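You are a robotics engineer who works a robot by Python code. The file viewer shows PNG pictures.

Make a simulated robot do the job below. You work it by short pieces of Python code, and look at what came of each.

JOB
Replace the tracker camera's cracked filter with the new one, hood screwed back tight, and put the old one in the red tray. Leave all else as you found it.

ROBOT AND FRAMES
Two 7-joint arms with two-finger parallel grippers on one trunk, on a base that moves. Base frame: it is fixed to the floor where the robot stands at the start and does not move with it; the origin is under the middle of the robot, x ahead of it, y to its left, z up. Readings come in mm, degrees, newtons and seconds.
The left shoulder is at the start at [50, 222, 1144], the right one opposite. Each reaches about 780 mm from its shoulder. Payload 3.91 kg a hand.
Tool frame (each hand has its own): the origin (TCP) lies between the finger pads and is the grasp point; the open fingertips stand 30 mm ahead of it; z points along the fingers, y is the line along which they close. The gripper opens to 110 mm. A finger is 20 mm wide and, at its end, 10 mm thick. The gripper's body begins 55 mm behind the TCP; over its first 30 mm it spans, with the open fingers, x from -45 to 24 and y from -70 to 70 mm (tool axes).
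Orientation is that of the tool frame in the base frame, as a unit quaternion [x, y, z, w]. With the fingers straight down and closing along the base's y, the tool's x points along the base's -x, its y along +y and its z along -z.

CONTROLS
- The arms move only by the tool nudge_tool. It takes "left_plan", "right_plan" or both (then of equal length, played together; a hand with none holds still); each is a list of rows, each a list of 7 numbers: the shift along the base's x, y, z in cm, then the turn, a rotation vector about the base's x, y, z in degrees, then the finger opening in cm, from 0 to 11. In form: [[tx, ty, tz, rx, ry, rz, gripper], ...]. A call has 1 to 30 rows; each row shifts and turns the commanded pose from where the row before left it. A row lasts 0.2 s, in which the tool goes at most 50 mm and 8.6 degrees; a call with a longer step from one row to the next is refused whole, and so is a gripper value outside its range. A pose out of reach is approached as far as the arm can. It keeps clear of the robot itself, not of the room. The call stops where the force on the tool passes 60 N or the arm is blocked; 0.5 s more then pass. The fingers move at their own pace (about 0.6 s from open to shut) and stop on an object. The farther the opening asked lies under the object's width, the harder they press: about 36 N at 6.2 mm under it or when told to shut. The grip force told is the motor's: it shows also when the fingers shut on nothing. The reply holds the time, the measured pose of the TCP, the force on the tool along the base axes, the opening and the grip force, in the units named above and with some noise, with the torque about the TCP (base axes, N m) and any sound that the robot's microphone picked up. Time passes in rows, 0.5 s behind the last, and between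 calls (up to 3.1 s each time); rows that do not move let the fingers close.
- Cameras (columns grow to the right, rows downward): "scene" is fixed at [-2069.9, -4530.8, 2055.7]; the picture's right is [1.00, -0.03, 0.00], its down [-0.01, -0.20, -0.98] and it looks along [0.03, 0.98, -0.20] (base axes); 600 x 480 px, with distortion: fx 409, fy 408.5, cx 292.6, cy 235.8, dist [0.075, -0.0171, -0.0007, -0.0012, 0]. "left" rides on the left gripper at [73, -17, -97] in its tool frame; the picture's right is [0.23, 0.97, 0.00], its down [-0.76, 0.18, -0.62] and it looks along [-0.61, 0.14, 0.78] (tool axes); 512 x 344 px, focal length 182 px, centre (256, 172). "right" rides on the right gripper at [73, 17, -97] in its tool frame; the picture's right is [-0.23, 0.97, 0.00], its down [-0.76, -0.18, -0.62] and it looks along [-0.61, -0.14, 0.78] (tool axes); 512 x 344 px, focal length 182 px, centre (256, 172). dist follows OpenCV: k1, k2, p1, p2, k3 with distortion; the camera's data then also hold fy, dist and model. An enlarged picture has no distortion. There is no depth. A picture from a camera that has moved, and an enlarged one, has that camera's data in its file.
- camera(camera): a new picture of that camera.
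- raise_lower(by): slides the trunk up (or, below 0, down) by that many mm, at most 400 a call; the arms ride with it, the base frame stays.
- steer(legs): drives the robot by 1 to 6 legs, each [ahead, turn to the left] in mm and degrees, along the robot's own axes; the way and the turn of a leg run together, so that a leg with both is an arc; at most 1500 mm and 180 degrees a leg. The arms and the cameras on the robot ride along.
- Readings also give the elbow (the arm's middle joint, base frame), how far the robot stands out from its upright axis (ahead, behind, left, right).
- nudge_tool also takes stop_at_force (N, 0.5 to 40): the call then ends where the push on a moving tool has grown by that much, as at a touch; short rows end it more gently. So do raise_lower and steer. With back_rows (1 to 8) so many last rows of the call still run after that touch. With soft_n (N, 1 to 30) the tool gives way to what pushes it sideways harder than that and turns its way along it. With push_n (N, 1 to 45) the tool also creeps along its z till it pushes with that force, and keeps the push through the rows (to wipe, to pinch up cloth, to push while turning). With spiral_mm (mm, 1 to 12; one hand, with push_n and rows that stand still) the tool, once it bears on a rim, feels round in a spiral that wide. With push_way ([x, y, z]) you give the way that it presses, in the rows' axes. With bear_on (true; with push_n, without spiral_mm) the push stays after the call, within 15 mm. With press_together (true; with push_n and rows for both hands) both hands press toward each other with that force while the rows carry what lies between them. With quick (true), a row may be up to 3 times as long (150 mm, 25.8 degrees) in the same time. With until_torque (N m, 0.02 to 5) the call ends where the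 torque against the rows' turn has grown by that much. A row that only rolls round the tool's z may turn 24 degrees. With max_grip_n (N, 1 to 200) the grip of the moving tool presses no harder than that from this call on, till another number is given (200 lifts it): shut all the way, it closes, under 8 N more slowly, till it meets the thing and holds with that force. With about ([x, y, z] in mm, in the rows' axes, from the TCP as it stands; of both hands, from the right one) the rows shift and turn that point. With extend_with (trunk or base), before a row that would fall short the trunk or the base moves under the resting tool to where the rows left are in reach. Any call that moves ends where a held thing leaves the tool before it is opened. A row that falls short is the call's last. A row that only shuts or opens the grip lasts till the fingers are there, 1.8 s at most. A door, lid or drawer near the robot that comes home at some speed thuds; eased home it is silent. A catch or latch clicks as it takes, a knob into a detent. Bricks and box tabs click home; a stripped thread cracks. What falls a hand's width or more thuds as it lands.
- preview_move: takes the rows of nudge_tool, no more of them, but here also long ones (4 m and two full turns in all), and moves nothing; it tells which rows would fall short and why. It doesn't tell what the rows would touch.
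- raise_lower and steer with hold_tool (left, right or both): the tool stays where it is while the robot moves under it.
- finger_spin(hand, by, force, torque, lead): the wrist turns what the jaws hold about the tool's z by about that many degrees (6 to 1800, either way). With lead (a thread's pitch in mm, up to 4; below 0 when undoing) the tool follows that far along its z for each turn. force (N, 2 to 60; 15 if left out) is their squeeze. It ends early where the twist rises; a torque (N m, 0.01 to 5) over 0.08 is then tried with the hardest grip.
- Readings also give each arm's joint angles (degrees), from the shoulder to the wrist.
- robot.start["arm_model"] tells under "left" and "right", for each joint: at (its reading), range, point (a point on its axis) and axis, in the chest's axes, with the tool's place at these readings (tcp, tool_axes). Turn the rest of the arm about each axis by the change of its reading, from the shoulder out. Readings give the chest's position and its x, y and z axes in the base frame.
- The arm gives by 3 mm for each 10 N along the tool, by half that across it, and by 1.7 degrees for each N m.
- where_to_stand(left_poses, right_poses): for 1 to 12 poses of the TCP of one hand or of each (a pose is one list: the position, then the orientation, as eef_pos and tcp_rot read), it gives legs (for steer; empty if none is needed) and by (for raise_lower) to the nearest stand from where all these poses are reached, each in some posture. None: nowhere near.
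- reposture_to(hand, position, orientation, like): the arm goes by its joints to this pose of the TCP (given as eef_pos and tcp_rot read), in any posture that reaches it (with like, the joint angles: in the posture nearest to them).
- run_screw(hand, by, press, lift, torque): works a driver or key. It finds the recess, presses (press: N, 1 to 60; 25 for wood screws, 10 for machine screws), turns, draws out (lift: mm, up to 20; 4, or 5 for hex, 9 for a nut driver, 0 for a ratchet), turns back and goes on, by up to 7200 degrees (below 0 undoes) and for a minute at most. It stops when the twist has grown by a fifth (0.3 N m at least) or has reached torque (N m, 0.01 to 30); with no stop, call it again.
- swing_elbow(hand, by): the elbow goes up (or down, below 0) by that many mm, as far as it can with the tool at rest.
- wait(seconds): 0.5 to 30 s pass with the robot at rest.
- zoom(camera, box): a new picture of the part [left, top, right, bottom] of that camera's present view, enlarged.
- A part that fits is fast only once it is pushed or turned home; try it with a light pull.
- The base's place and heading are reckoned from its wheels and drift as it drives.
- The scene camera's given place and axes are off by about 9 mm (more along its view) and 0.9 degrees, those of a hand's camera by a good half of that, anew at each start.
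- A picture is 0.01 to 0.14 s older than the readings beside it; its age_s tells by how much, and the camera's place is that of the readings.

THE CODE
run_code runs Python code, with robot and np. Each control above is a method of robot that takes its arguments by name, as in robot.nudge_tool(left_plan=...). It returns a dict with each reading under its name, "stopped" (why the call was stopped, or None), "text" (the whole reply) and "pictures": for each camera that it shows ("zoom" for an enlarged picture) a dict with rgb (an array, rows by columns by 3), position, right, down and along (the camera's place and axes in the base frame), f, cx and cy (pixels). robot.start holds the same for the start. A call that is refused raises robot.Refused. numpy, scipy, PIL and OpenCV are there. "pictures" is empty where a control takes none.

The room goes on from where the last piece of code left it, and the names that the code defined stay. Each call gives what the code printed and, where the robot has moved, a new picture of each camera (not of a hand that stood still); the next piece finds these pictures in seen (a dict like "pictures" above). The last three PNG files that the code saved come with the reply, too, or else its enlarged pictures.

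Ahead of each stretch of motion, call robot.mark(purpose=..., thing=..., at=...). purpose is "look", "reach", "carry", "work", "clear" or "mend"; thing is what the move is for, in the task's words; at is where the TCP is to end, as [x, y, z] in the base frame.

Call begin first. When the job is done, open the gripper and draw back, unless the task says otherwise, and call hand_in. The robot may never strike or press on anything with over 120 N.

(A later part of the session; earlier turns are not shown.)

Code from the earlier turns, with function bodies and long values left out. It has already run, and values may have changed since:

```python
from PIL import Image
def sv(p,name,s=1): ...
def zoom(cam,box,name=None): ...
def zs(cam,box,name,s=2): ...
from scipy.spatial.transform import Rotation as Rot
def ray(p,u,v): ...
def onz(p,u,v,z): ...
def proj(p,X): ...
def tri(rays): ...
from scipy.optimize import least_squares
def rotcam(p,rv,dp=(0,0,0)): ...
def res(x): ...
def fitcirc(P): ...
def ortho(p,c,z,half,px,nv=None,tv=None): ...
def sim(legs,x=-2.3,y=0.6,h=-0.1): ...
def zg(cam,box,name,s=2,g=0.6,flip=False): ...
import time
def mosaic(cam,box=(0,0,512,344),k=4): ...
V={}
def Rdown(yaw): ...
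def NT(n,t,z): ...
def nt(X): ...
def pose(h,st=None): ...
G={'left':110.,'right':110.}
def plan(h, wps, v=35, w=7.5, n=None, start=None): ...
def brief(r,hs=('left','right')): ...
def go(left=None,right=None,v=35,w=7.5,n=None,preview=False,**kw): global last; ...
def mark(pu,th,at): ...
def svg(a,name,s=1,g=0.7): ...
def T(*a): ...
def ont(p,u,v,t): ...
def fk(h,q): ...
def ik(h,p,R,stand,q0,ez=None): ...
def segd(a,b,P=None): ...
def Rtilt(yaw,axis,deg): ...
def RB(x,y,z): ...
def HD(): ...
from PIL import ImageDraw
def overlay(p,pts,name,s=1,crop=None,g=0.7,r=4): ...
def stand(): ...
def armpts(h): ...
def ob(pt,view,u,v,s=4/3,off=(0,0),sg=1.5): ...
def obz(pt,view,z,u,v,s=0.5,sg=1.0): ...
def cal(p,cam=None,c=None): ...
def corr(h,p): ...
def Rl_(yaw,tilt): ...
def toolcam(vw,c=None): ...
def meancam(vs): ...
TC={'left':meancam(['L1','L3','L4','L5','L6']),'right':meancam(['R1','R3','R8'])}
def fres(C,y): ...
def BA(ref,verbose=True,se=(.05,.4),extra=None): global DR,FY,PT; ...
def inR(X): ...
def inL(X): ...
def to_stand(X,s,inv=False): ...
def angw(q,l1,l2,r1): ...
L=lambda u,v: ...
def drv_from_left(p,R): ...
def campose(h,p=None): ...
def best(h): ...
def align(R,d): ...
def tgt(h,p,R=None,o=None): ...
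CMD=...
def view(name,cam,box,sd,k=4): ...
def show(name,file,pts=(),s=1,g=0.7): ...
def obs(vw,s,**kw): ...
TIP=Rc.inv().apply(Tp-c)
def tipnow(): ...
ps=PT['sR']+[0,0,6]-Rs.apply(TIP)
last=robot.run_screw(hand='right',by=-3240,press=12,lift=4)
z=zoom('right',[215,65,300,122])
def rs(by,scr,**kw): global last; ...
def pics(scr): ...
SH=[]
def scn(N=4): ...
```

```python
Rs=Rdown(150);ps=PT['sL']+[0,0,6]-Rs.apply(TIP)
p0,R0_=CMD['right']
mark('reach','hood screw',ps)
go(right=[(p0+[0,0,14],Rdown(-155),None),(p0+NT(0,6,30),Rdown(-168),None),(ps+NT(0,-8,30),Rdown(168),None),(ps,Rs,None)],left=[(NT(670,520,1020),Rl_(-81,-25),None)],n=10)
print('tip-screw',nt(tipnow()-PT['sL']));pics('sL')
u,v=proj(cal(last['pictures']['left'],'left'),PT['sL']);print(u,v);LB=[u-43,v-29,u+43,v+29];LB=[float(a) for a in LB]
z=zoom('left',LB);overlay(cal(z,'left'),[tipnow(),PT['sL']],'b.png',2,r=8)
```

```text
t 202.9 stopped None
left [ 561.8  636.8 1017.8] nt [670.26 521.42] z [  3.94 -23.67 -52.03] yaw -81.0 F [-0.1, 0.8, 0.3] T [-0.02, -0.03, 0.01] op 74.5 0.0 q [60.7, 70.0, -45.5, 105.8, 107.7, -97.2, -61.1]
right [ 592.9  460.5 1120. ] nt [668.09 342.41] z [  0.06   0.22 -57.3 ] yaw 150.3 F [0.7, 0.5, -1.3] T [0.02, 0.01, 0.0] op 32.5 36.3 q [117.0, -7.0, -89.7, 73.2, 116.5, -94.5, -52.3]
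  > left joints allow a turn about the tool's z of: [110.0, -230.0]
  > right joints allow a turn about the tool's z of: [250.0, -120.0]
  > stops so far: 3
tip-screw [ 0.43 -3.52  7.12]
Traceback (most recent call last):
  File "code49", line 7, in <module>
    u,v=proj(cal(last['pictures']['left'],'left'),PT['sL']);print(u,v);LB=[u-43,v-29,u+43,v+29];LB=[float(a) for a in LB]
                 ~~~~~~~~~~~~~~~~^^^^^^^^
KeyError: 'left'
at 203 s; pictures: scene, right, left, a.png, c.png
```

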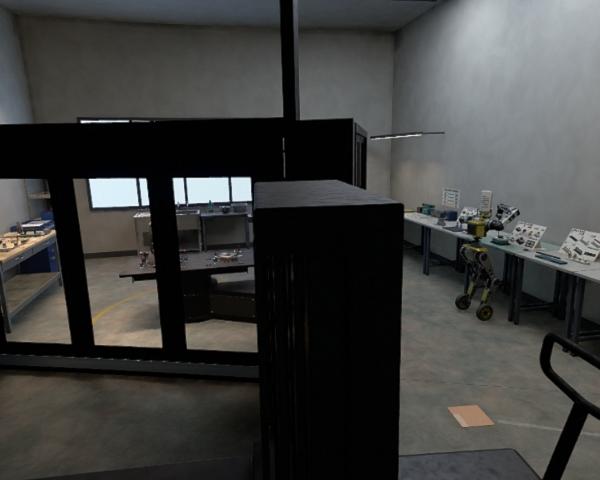

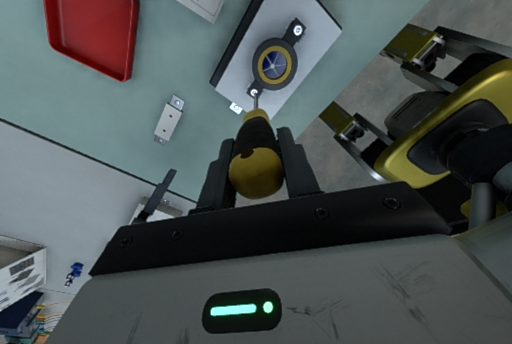

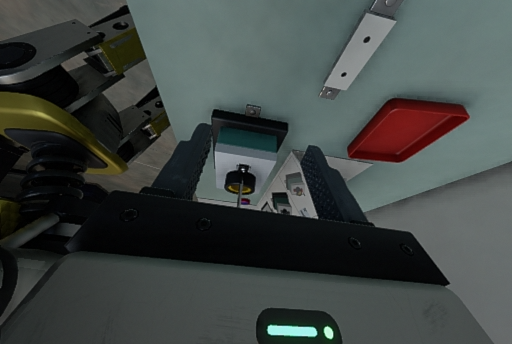

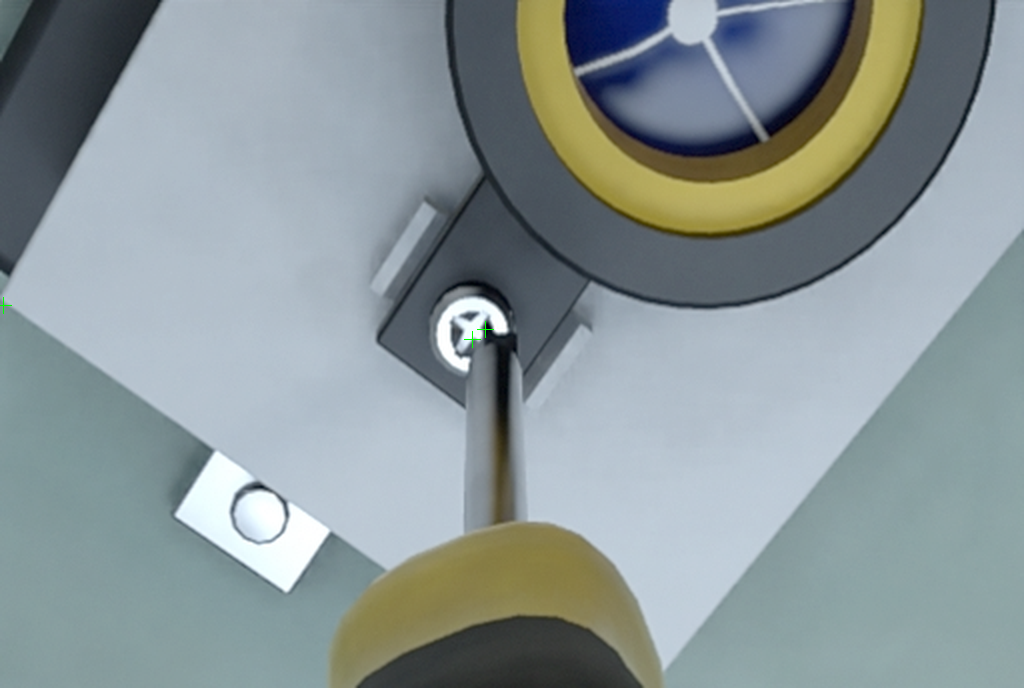

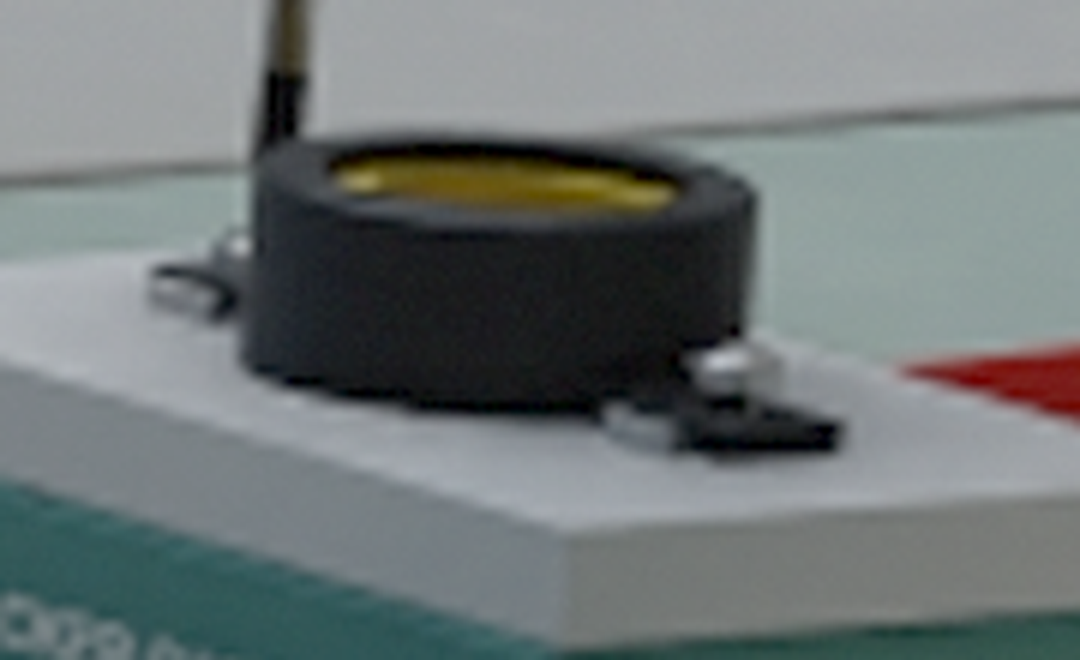

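```python
def tipoff(u,v,zz):
    z=cal(zoom('right',[215,65,300,122]),'right');e=onz(z,u/2,v/2,zz)-tipnow();print('screw-tip',nt(e));return e
e=tipoff(470,332,PT['sL'][2])
go(right=[(CMD['right'][0]+[e[0],e[1],-2],None,None)],n=1)
LB=[200,142,286,200]
z=zoom('left',LB);overlay(cal(z,'left'),[],'d.png',2,r=8)
mark('work','hood screw',ps)
rs(-2400,'sL',press=12)
z=zoom('right',[215,65,300,122]);overlay(cal(z,'right'),[tipnow(),PT['sL']],'a.png',2,r=8)
z=zoom('left',LB);overlay(cal(z,'left'),[],'b.png',2,r=8)
```

```text
screw-tip [ 0.31  2.95 -7.12]
t 203.5 stopped None
right [ 593.6  461.8 1116.9] nt [669.02 343.56] z [  0.06   0.22 -57.3 ] yaw 150.3 F [0.3, -0.1, -0.2] T [-0.02, -0.01, 0.02] op 32.5 35.6 q [116.7, -7.5, -89.9, 72.6, 116.3, -94.4, -52.4]
  > right joints allow a turn about the tool's z of: [240.0, -120.0]
  > stops so far: 3
t 260.9 stopped None
right [ 594.6  463.7 1116.2] nt [670.36 345.24] z [  0.    0.  -57.3] yaw -135.7 F [-0.4, -0.7, -1.3] T [-0.02, -0.03, -0.03] op 32.5 36.5 q [105.0, -9.3, -75.3, 72.2, 100.8, -105.7, -122.7]
  > stops so far: 3
  > turned: -778.0
tip-screw [-0.72  0.38  3.47] wall 63
at 261 s; pictures: scene, right, d.png, a.png, b.png
```

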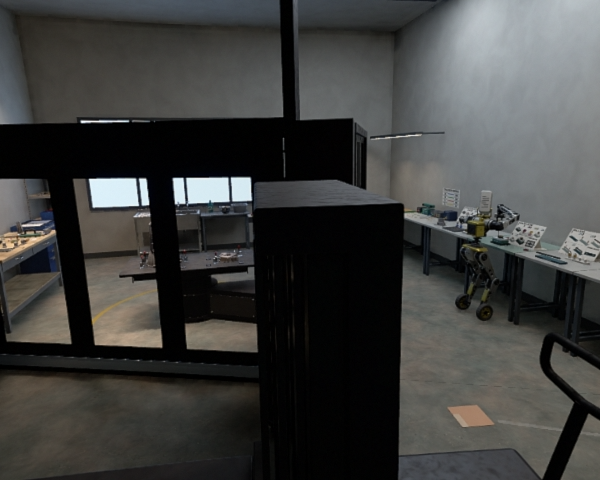

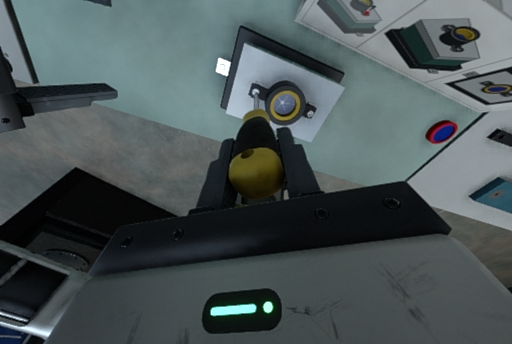

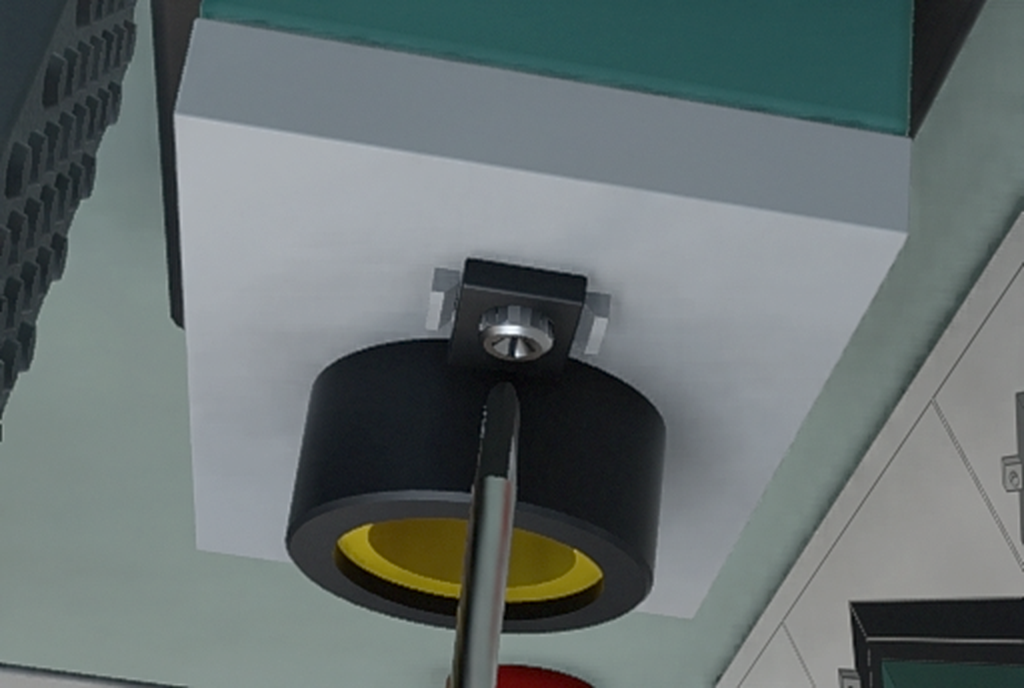

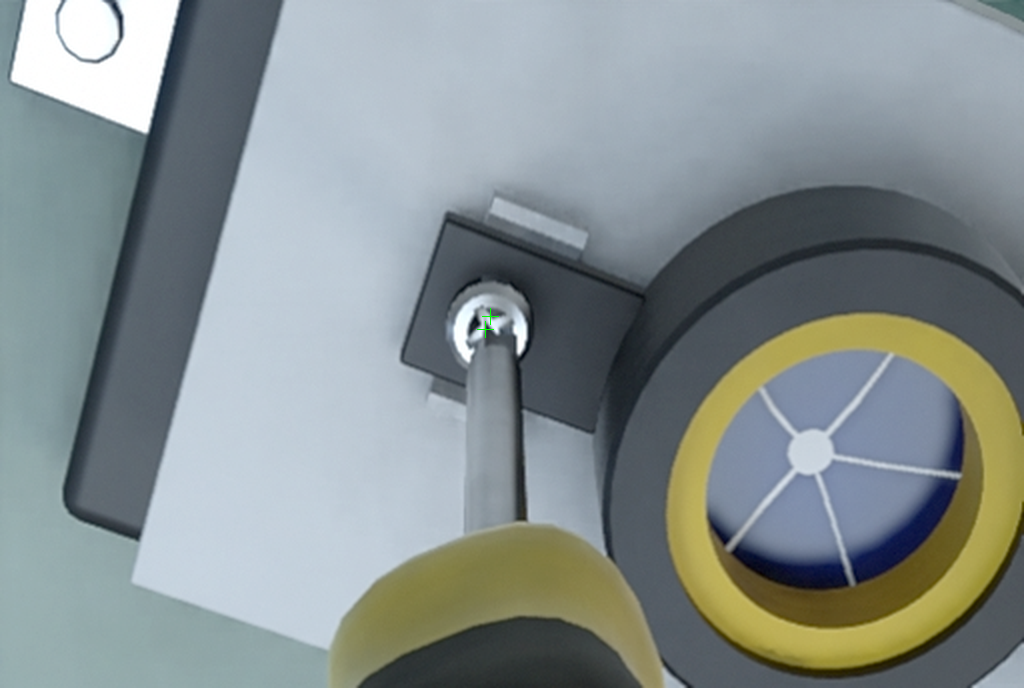

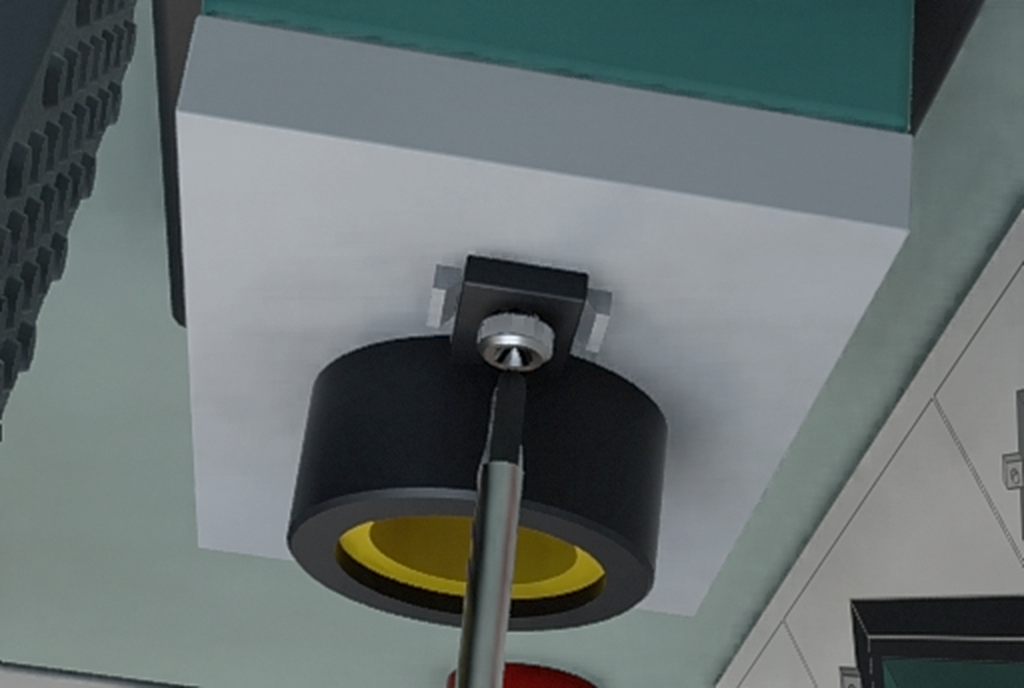

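```python
import shutil;shutil.copy('d.png','ref_left.bak')
rs(-1700,'sL')
z=zoom('left',LB);overlay(cal(z,'left'),[],'b.png',2,r=8)
```

```text
t 309.1 stopped None
right [ 593.2  461.2 1118.5] nt [668.52 343.04] z [  0.34   0.07 -57.3 ] yaw -155.9 F [1.1, -0.7, 0.2] T [-0.02, 0.0, -0.01] op 32.5 35.7 q [105.4, -9.1, -75.5, 72.5, 101.1, -105.6, -102.6]
  > stops so far: 3
  > turned: -1003.0
tip-screw [0.37 0.77 4.32] wall 54
at 309 s; pictures: scene, right, b.png
```

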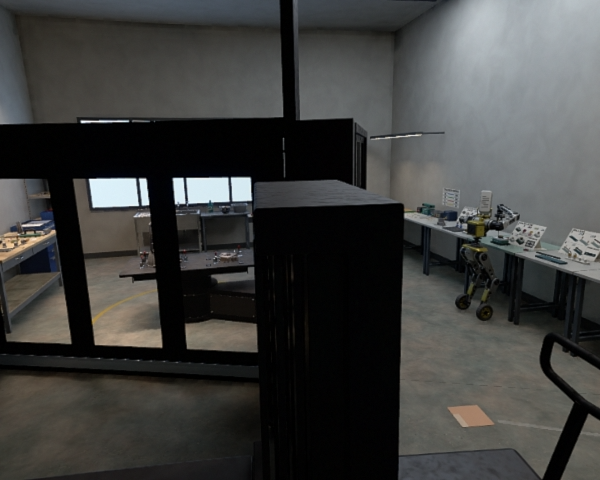

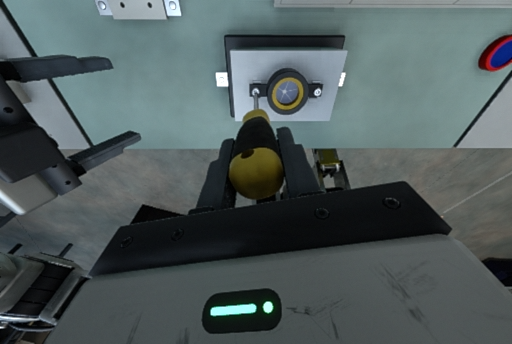

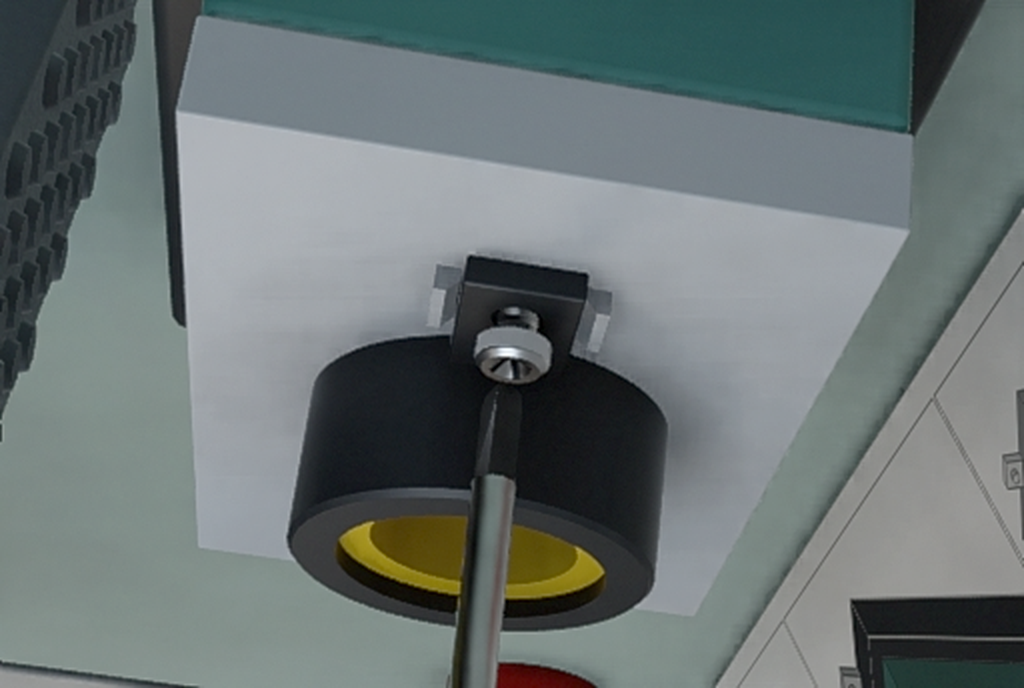

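```python
rs(-900,'sL')
z=zoom('left',LB);overlay(cal(z,'left'),[PT['sL']+[0,0,s] for s in(0,5,10)],'b.png',2,r=4)
scn();svg(SH[-1],'c.png',8,0.6)
```

```text
t 327.4 stopped it comes no further out
right [ 593.   462.4 1118.2] nt [668.54 344.26] z [  0.16   0.49 -57.3 ] yaw -163.8 F [-0.1, -0.5, -1.4] T [-0.01, -0.02, -0.01] op 32.5 35.9 q [104.3, -9.0, -74.2, 73.1, 99.8, -106.3, -94.3]
  > stops so far: 3
  > turned: -365.0
  > stopped: it comes no further out
tip-screw [1.39 0.59 4.42] wall 19
at 327 s; pictures: scene, right, b.png, c.png
```

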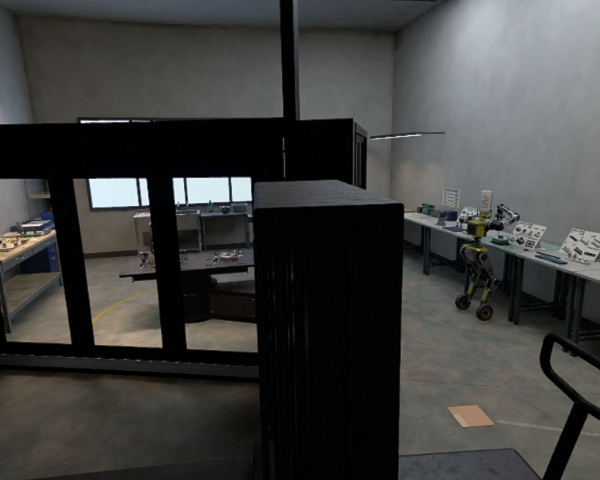

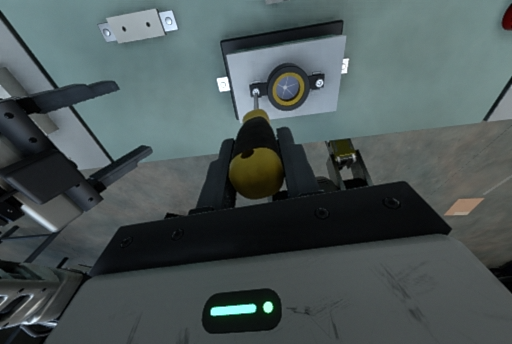

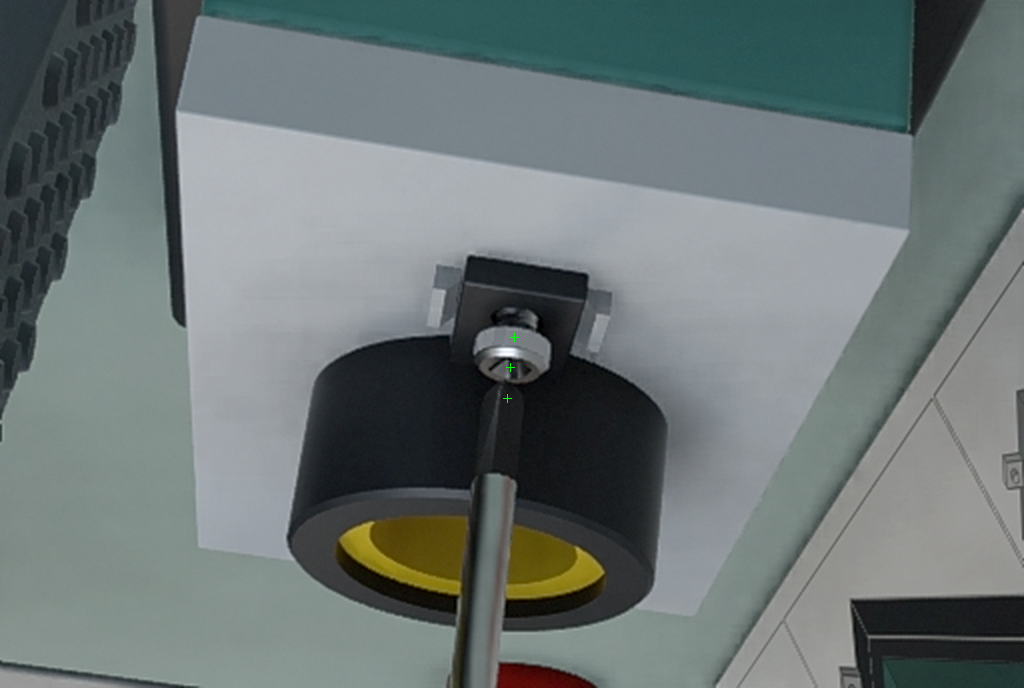

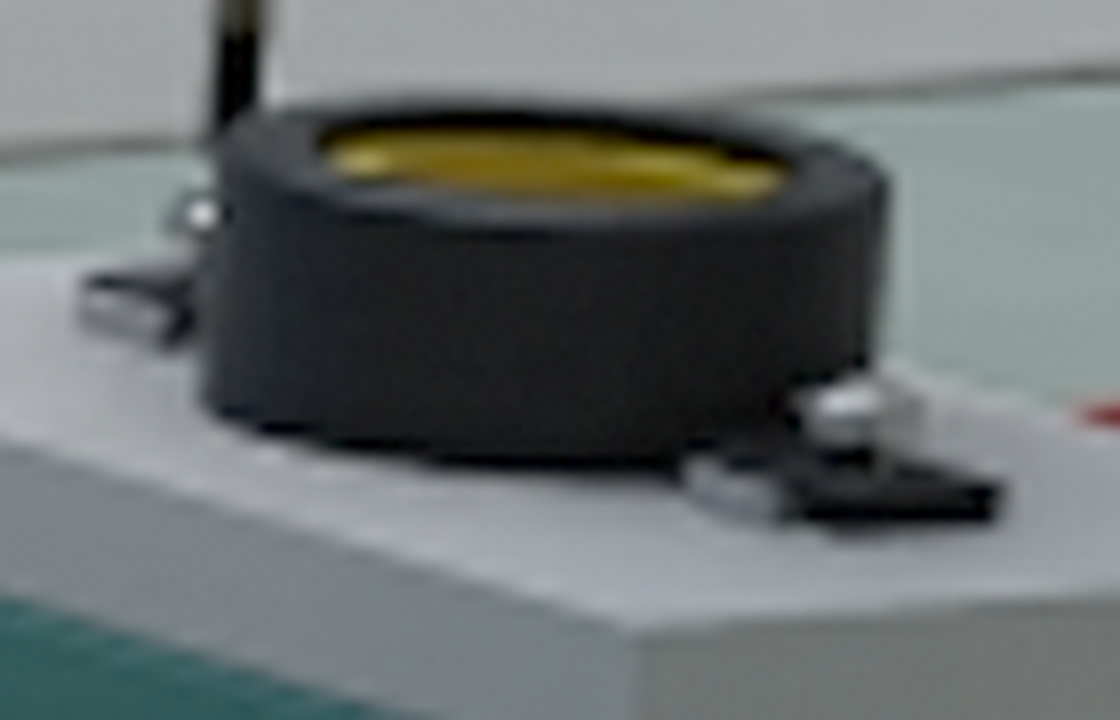

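```python
p0,R0_=CMD['right']
mark('clear','screwdriver',RB(310,-310,1150))
go(right=[(p0+[0,0,16],None,None),(p0+NT(0,-10,36),Rdown(190),None),(RB(370,-80,1155),Rdown(150),None),(RB(310,-310,1150),Rdown(105),None)],left=[(RB(300,235,1020),Rdown(HD()-70),80)],w=8.2)
if not last['stopped']:
    mark('reach','hood',NT(669,299,962))
    last=robot.steer(legs=[[0,float(10.7-20.5-HD())]]);brief(last);print(last['robot x, y, heading'],nt(last['chest position']))
    CMD={h:pose(h) for h in G}
view('L10','left',(128,0,384,215),4);show('L10','a.png',list(PT.values()),1.25)
```

```text
t 330.8 stopped None
left [ 488.8  554.9 1020.6] nt [583.33 454.5 ] z [ -0.05   0.15 -57.3 ] yaw -53.7 F [0.2, -0.2, 0.6] T [-0.04, 0.03, 0.0] op 80.7 0.1 q [73.4, 65.1, -55.5, 135.8, 99.2, -108.6, -0.2]
right [ 655.4   35.1 1149.7] nt [650.52 -87.2 ] z [ -0.23  -0.11 -57.3 ] yaw 105.4 F [-0.5, -0.3, -0.5] T [0.05, 0.0, 0.01] op 32.5 35.9 q [125.9, 72.5, -88.9, 117.6, 118.1, -115.4, -37.1]
  > left joints allow a turn about the tool's z of: [170.0, -170.0]
  > right joints allow a turn about the tool's z of: [210.0, -130.0]
  > stops so far: 3
t 332.7 stopped None
left [ 605.9  424.9 1019. ] nt [674.25 305.02] z [  0.07   0.09 -57.3 ] yaw -80.2 F [-0.2, 1.1, -0.2] T [-0.03, 0.01, -0.01] op 80.7 0.0 q [73.4, 65.1, -55.4, 135.5, 99.1, -108.6, -0.5]
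right [ 522.9 -115.8 1150.7] nt [ 492.31 -210.87] z [ -0.32   0.03 -57.3 ] yaw 78.6 F [-0.3, 0.0, 0.5] T [0.03, -0.01, -0.01] op 32.5 35.9 q [125.8, 72.3, -89.0, 117.4, 118.0, -115.5, -36.7]
  > stops so far: 3
[263.3, 242.4, -10.1] [ 309.07  189.   1144.9 ]
at 333 s; pictures: scene, right, left, a.png
```

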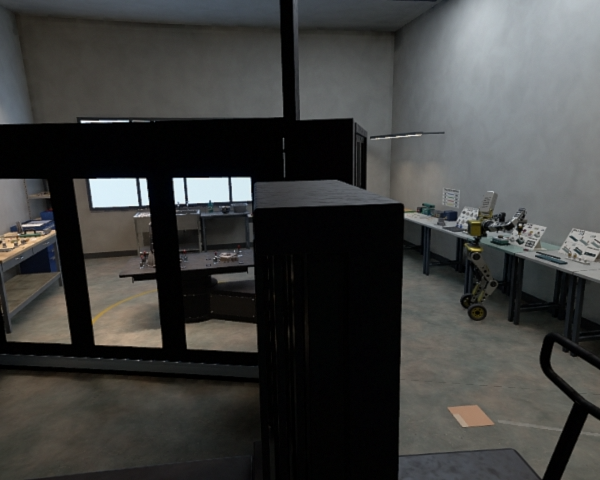

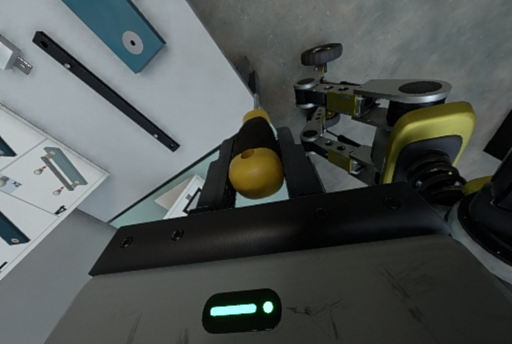

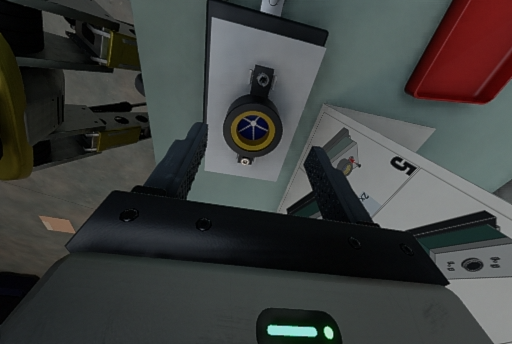

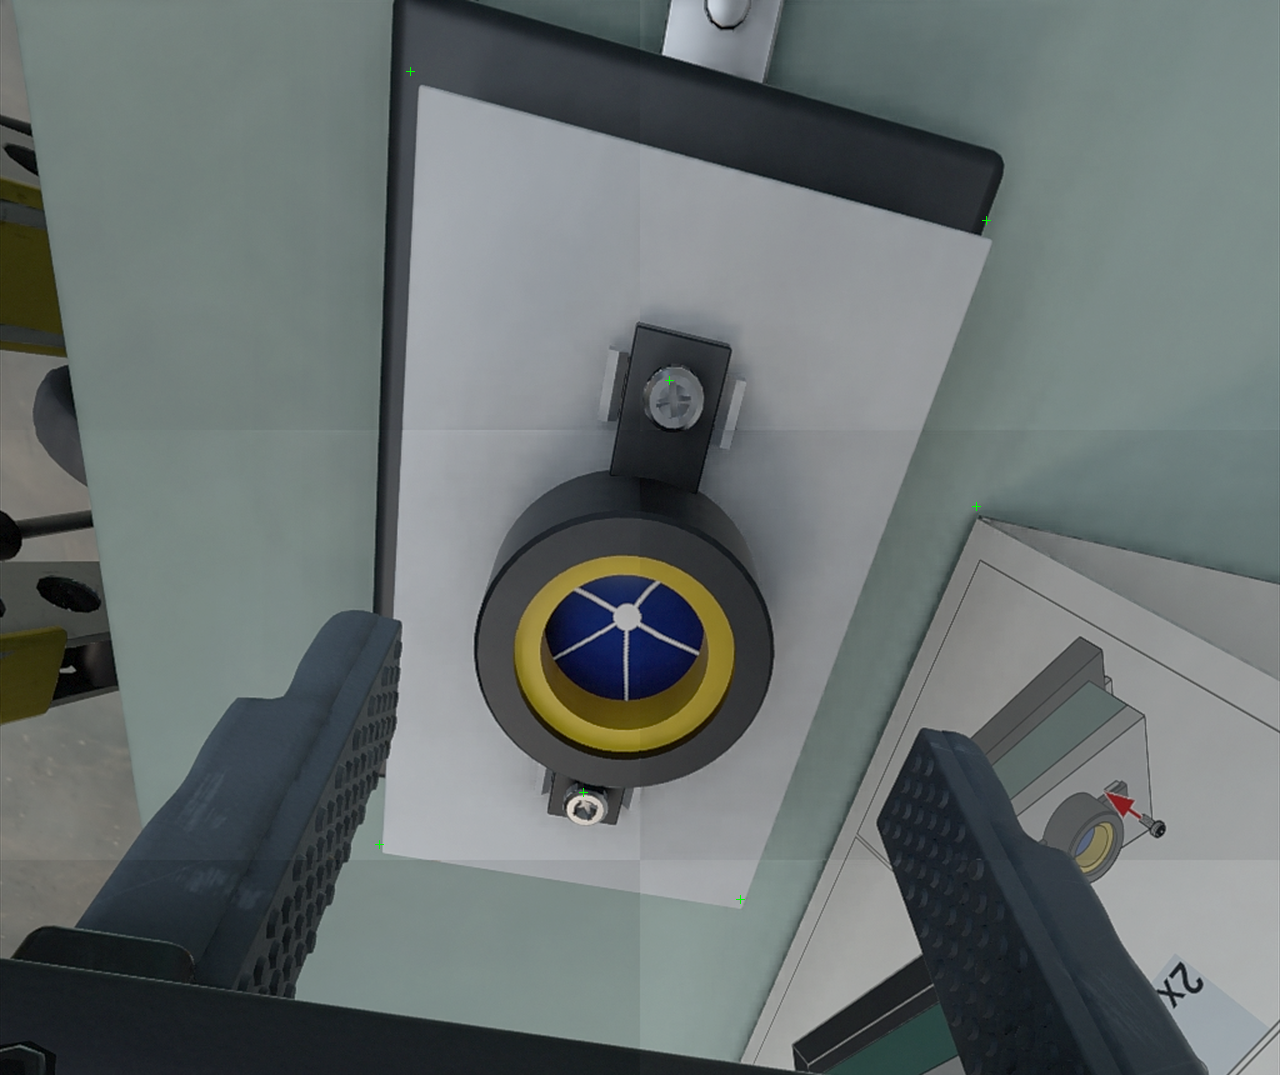

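```python
obs('L10',1.25,pFL=(419,85),pBL=(992,238),pFR=(382,852),pBR=(741,909),cL=(978,517))
BA(4,False)
DC=np.mean([PT[p] for p in('pFL','pBL','pFR','pBR')],0)
ty=(PT['pFL']+PT['pBL']-PT['pFR']-PT['pBR']);DY=np.degrees(np.arctan2(-ty[0],ty[1]));RD=Rot.from_euler('z',DY,degrees=True)
def DV(x,y,z): return DC+RD.apply([x,y,z])
def dv(X): return RD.inv().apply(np.array(X)-DC)
print(nt(DC),DY,{p:dv(PT[p]) for p in PT})
from scipy.ndimage import map_coordinates,gaussian_filter
def edges(p,P,Tn,rng,img=None):
    a=proj(p,P);d=proj(p,P+Tn*0.2)-a;d/=np.linalg.norm(d,axis=1)[:,None];N=np.c_[d[:,1],-d[:,0]]
    s=np.arange(-rng,rng+.01,.25);xy=a[:,None]+s[None,:,None]*N[:,None]-0.5
    im=p['rgb'];pr=np.stack([np.mean([map_coordinates(im[...,c],[xy[...,1]+j*d[:,1:2],xy[...,0]+j*d[:,0:1]],order=1,output=float) for j in(-1.5,0,1.5)],0) for c in range(3)],-1)
    ok=pr.sum(-1).min(1)>0
    g=np.linalg.norm(gaussian_filter(pr,(0,3,0),order=(0,1,0)),axis=-1)*4;i=g.argmax(1)
    ok&=(i>1)&(i<len(s)-2)&(g.max(1)>3)
    return a+s[i][:,None]*N,N,ok
def seg(a,b,n):
    a,b=np.array(a,float),np.array(b,float);return a+np.linspace(.04,.96,n)[:,None]*(b-a),np.tile((b-a)/np.linalg.norm(b-a),(n,1))
def circ(c,r,n=72,a0=0,a1=360,R=None):
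    a=np.radians(np.linspace(a0,a1,n,endpoint=False));R=R or RD;return c+r*R.apply(np.c_[np.cos(a),np.sin(a),0*a]),R.apply(np.c_[-np.sin(a),np.cos(a),0*a])
cs=[DV(-50,-80,0),DV(50,-80,0),DV(50,80,0),DV(-50,80,0)]
PE=[np.concatenate(x) for x in zip(*[seg(cs[i],cs[(i+1)%4],40) for i in range(4)])]
def track(p,model=None,rngs=(14,6,3)):
    P,Tn=model or PE;q0=cal(p);x=np.zeros(6);cm=lambda x:rotcam(q0,np.radians(x[:3]),x[3:])
    for rng in rngs:
        e,N,ok=edges(cm(x),P,Tn,rng)
        f=lambda x:np.r_[((proj(cm(x),P[ok])-e[ok])*N[ok]).sum(1),x/[.05,.05,.1,3,3,3]]
        r=least_squares(f,x,loss='cauchy',f_scale=rng/5);x=r.x
    q=cm(x);T=cal(TC[p['cam']])
    R=Rot.from_matrix(np.stack([q['right'],q['down'],q['along']],1)@np.stack([T['right'],T['down'],T['along']],1).T);tp=q['position']-R.apply(T['position'])
    inl=abs(r.fun[:-6])<1;M=(RD.inv()*R).as_matrix()
    print('track',x,'inl',inl.sum(),'rms',r.fun[:-6][inl].std().round(2),'TCP dev',dv(tp),'read',dv(pose(p['cam'],p['st'])[0]),'z',M[:2,2]*57.3,'yaw',np.degrees(np.arctan2(-M[1,0],-M[0,0])).round(2))
    q['tcp']=(tp,R);return q
def fitring(q,c,r,rngs=(10,4),free_r=False,a0=0,a1=360):
    c=np.array(c,float);x=np.zeros(3)
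    for rng in rngs:
        m=lambda x:circ(c+[x[0],x[1],0],r+x[2],90,a0,a1)
        e,N,ok=edges(q,*m(x),rng)
        rr=least_squares(lambda x:np.r_[((proj(q,m(x)[0][ok])-e[ok])*N[ok]).sum(1),x[2]*(0.01 if free_r else 30)],x,loss='cauchy',f_scale=rng/5);x=rr.x
    print('ring',dv(c+[x[0],x[1],0]),'r',round(r+x[2],2),'inl',(abs(rr.fun)<1).sum());return c+[x[0],x[1],0],r+x[2]
def draw(q,name,curves,s=1.25,crop=None,g=0.7):
    im=Image.fromarray((255*(q['rgb']/255)**g).astype(np.uint8));crop=crop or [b*q['k'] for b in q['box']]
    im=im.crop(crop);im=im.resize((int(im.width*s),int(im.height*s)),Image.LANCZOS);d=ImageDraw.Draw(im)
    for P in curves:
        for u,v in (proj(q,np.atleast_2d(P))-crop[:2])*s:d.ellipse([u-1,v-1,u+1,v+1],fill=(0,255,0))
    im.save(name)
q=track(V['L10'])
for zz in(27,29,31):fitring(q,DV(0,0,zz),28.8,free_r=True,a0=170,a1=370);fitring(q,DV(0,0,zz),21,free_r=True,a0=0,a1=180)
draw(q,'a.png',[PE[0],circ(DV(0,0,29),28.8)[0],circ(DV(0,0,1),28.8)[0]])
```

```text
rms 0.55811723480899 cost 47.32905531479379 {'left': array([-0.04,  0.14,  0.56, -3.99,  0.21,  0.82]), 'right': array([-0.18,  0.26,  0.25, -1.22,  0.85, -2.38])} sd [0.08 0.07 0.06 0.2  0.35 0.58 0.09 0.06 0.06 0.17 0.36 0.6 ] {1: array([ 1.2 , -2.23, -0.24]), 2: array([ 1.62,  0.28, -0.06]), 3: array([-1.48,  1.62,  0.33]), 4: array([0., 0., 0.])}
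  out ('pFR', 'R8') [2.2  2.26]
[670.12 297.37 923.42] 10.62851829175355 {'bolt': array([  0.17, 107.29, -66.67]), 'cL': array([ 98.54,  18.3 , -69.44]), 'cR': array([  98.7 , -402.46,  -68.79]), 'dh': array([355.05,  -1.8 , -42.88]), 'foot': array([289.87,  18.66, -72.36]), 'h1': array([ 99.78, 199.84, -65.49]), 'h2': array([100.19, 239.57, -65.46]), 'pBL': array([49.64, 80.1 ,  0.05]), 'pBR': array([ 49.86, -80.03,   0.04]), 'pFL': array([-49.64,  79.73,  -0.02]), 'pFR': array([-49.86, -79.8 ,  -0.07]), 'sL': array([ 0.17, 46.11,  9.28]), 'sR': array([ -0.23, -46.03,   9.26]), 'tFL': array([-148.01,  417.82,  -75.98])}
track [ 0.24  0.    0.   -0.2  -0.78  0.09] inl 155 rms 0.21 TCP dev [ 3.87  8.54 95.98] read [ 4.13  7.66 95.58] z [0.23 0.34] yaw -90.75
ring [-0.04  0.13 27.  ] r 29.61 inl 89
ring [ 0.01 -0.22 27.  ] r 21.9 inl 84
ring [-0.23  1.1  29.  ] r 29.26 inl 88
ring [-0.17  0.73 29.  ] r 21.65 inl 84
ring [-0.42  2.06 31.  ] r 28.9 inl 89
ring [-0.36  1.68 31.  ] r 21.4 inl 84
at 333 s; pictures: a.png
```

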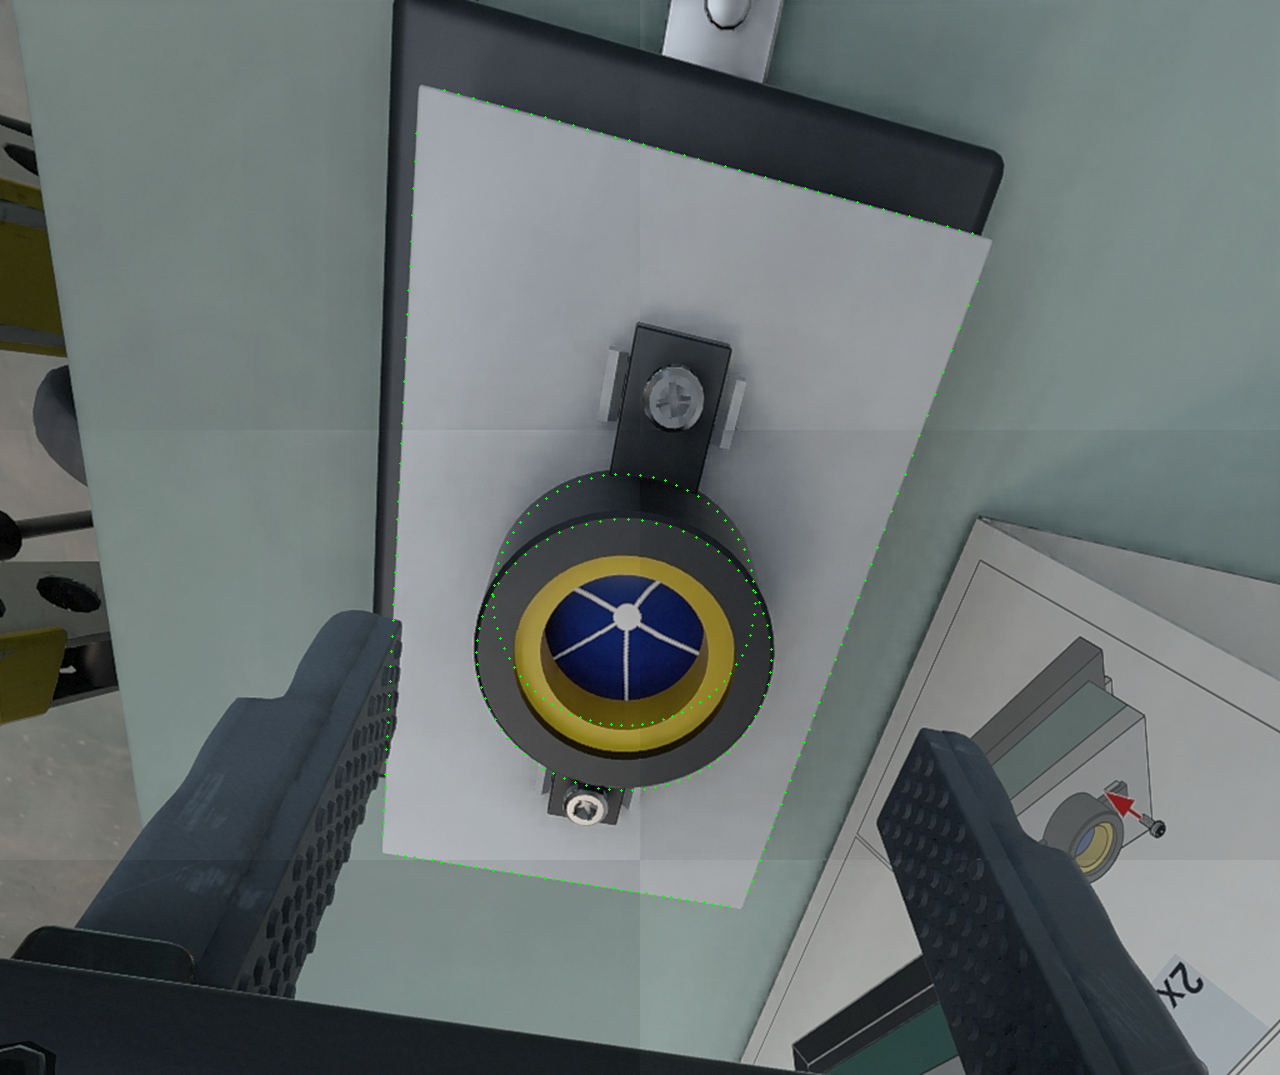

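```python
RG=Rdown(DY-90)
def tg(q,p,R=None,o=None,h='left'):
    b,Rb=q['tcp'];return (CMD[h][0]+np.array(p)-b,None if R is None else R*Rb.inv()*CMD[h][1],o)
def look(name,box=(128,0,384,215),rngs=(14,6,3)):
    view(name,'left',box,4);return track(V[name],rngs=rngs)
mark('reach','hood',DV(0,0,38))
go(left=[tg(q,DV(0,0,65),RG),tg(q,DV(0,0,38),RG,74)],n=5)
q=look('L11');draw(q,'a.png',[PE[0],circ(DV(0,0,27),29.5)[0]])
```

```text
t 334.1 stopped None
left [603.2 417.2 962.4] nt [670.17 297.95] z [ -0.16  -0.01 -57.3 ] yaw -79.5 F [-1.3, -0.2, 0.0] T [-0.01, -0.03, -0.03] op 75.5 0.0 q [65.0, 65.4, -60.6, 137.7, 88.0, -101.7, -0.1]
  > left joints allow a turn about the tool's z of: [170.0, -170.0]
  > stops so far: 3
track [ 0.27 -0.    0.13  0.24  0.4  -0.93] inl 136 rms 0.31 TCP dev [-0.65  0.82 39.05] read [ 0.06  0.59 38.98] z [0.06 0.15] yaw -90.04
at 334 s; pictures: scene, left, a.png
```

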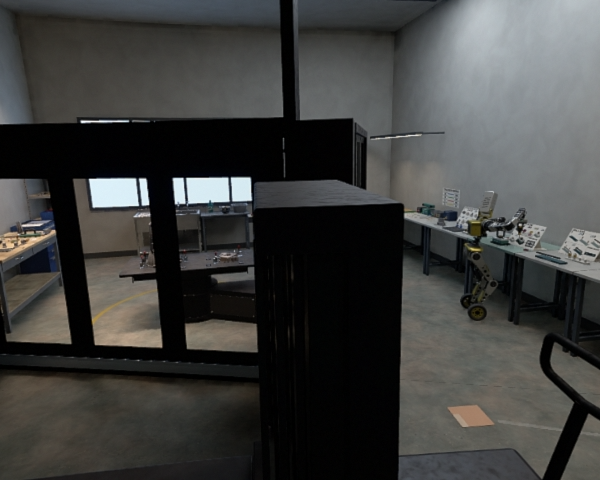

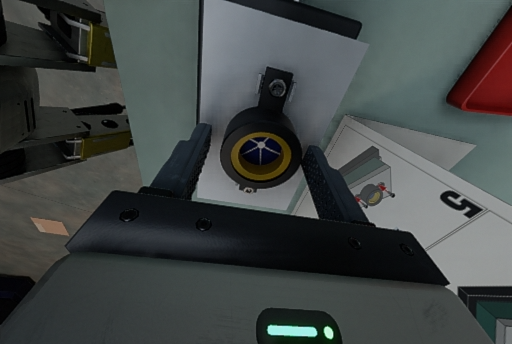

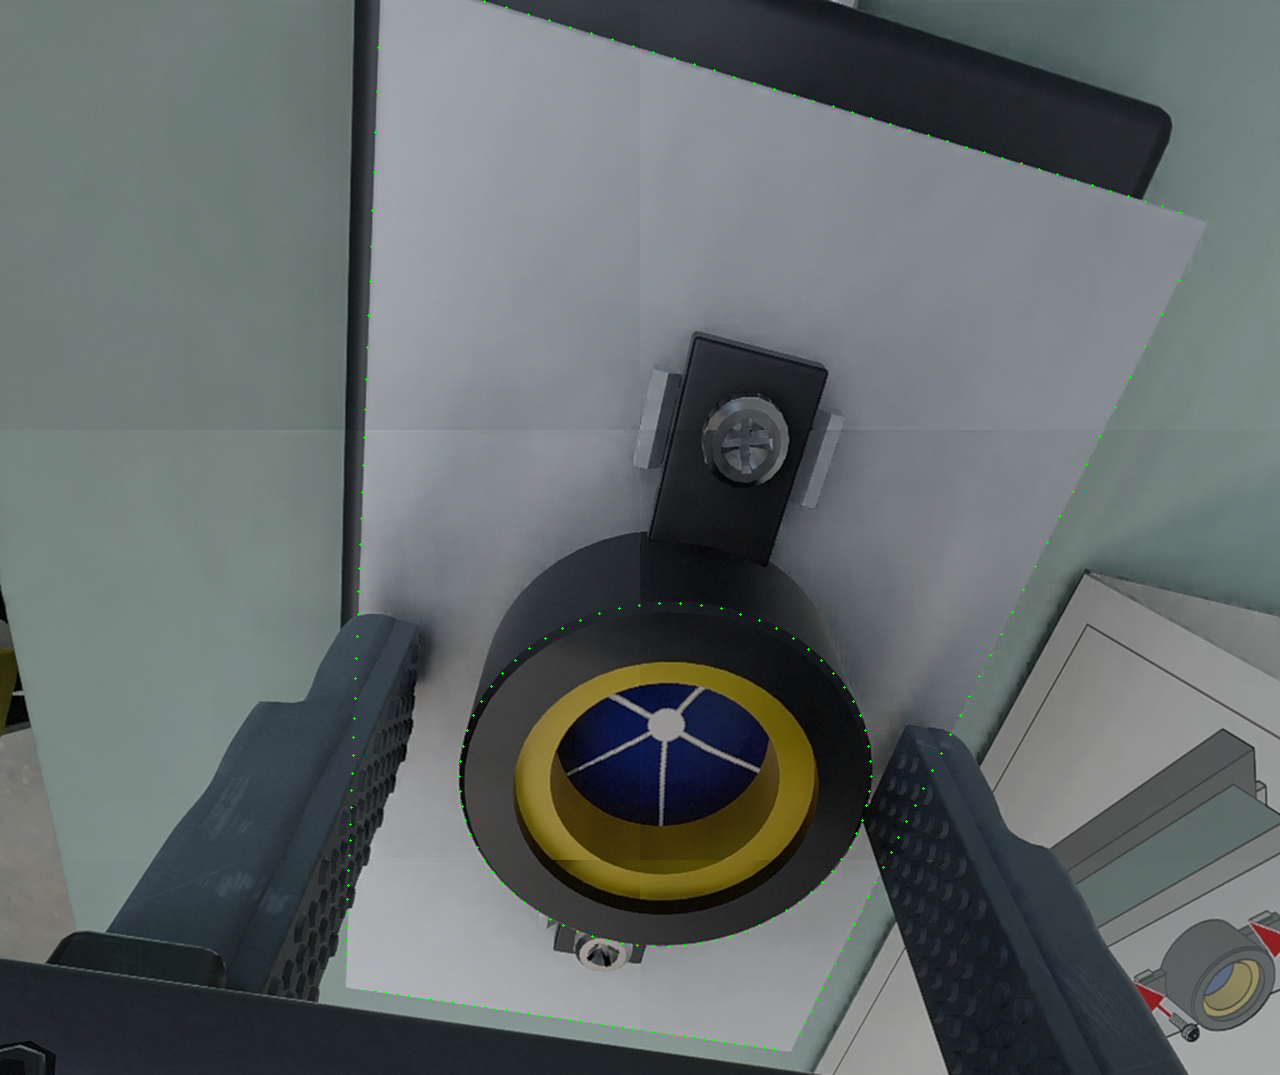

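```python
go(left=[(CMD['left'][0]+RD.apply([0.55,-0.3,0]),None,66)],n=1)
go(left=[(None,None,0)],n=1,max_grip_n=20)
q=look('L12');HOOD_Q=q;HOOD_CMD=CMD['left']
mark('carry','hood',DV(100,220,-27))
go(left=[(CMD['left'][0]+[0,0,24],None,None)],n=5,stop_at_force=6)
q=look('L13');draw(q,'a.png',[PE[0]])
scn(2);svg(SH[-1],'c.png',8,0.6);zg('scene',[493,228,517,246],'c.png');
```

```text
t 334.6 stopped None
left [602.9 418.6 961.4] nt [670.14 299.38] z [ -0.16  -0.01 -57.3 ] yaw -79.5 F [-0.3, -0.4, -1.4] T [0.0, -0.04, 0.04] op 65.7 0.0 q [64.8, 65.5, -60.7, 137.5, 87.7, -101.5, -0.4]
  > left joints allow a turn about the tool's z of: [170.0, -170.0]
  > stops so far: 3
t 335.5 stopped None
left [603.9 417.6 962.4] nt [670.93 298.22] z [ -0.16  -0.01 -57.3 ] yaw -79.5 F [0.5, -0.3, 0.5] T [-0.04, -0.02, -0.04] op 59.0 18.1 q [65.0, 65.5, -60.6, 137.5, 87.9, -101.7, -0.4]
  > left joints allow a turn about the tool's z of: [170.0, -170.0]
  > stops so far: 3
track [ 2.31  0.29  0.05  0.88 -5.01  1.52] inl 92 rms 0.29 TCP dev [ 0.43 -0.14 36.93] read [ 0.82  0.85 38.98] z [0.06 2.28] yaw -90.05
t 337.1 stopped None
left [602.2 417.2 986. ] nt [669.19 298.14] z [ -0.16  -0.01 -57.3 ] yaw -79.5 F [0.8, -0.3, 0.2] T [-0.01, -0.04, 0.01] op 59.2 17.5 q [68.3, 64.5, -58.2, 137.2, 92.7, -104.8, 0.9]
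  > left joints allow a turn about the tool's z of: [170.0, -170.0]
  > stops so far: 3
track [ 0.2   0.01 -0.05 -0.56 -0.14  0.71] inl 120 rms 0.22 TCP dev [-0.91  0.61 61.86] read [-0.93  0.77 62.58] z [0.17 0.13] yaw -90.05
at 337 s; pictures: scene, left, a.png, c.png
```

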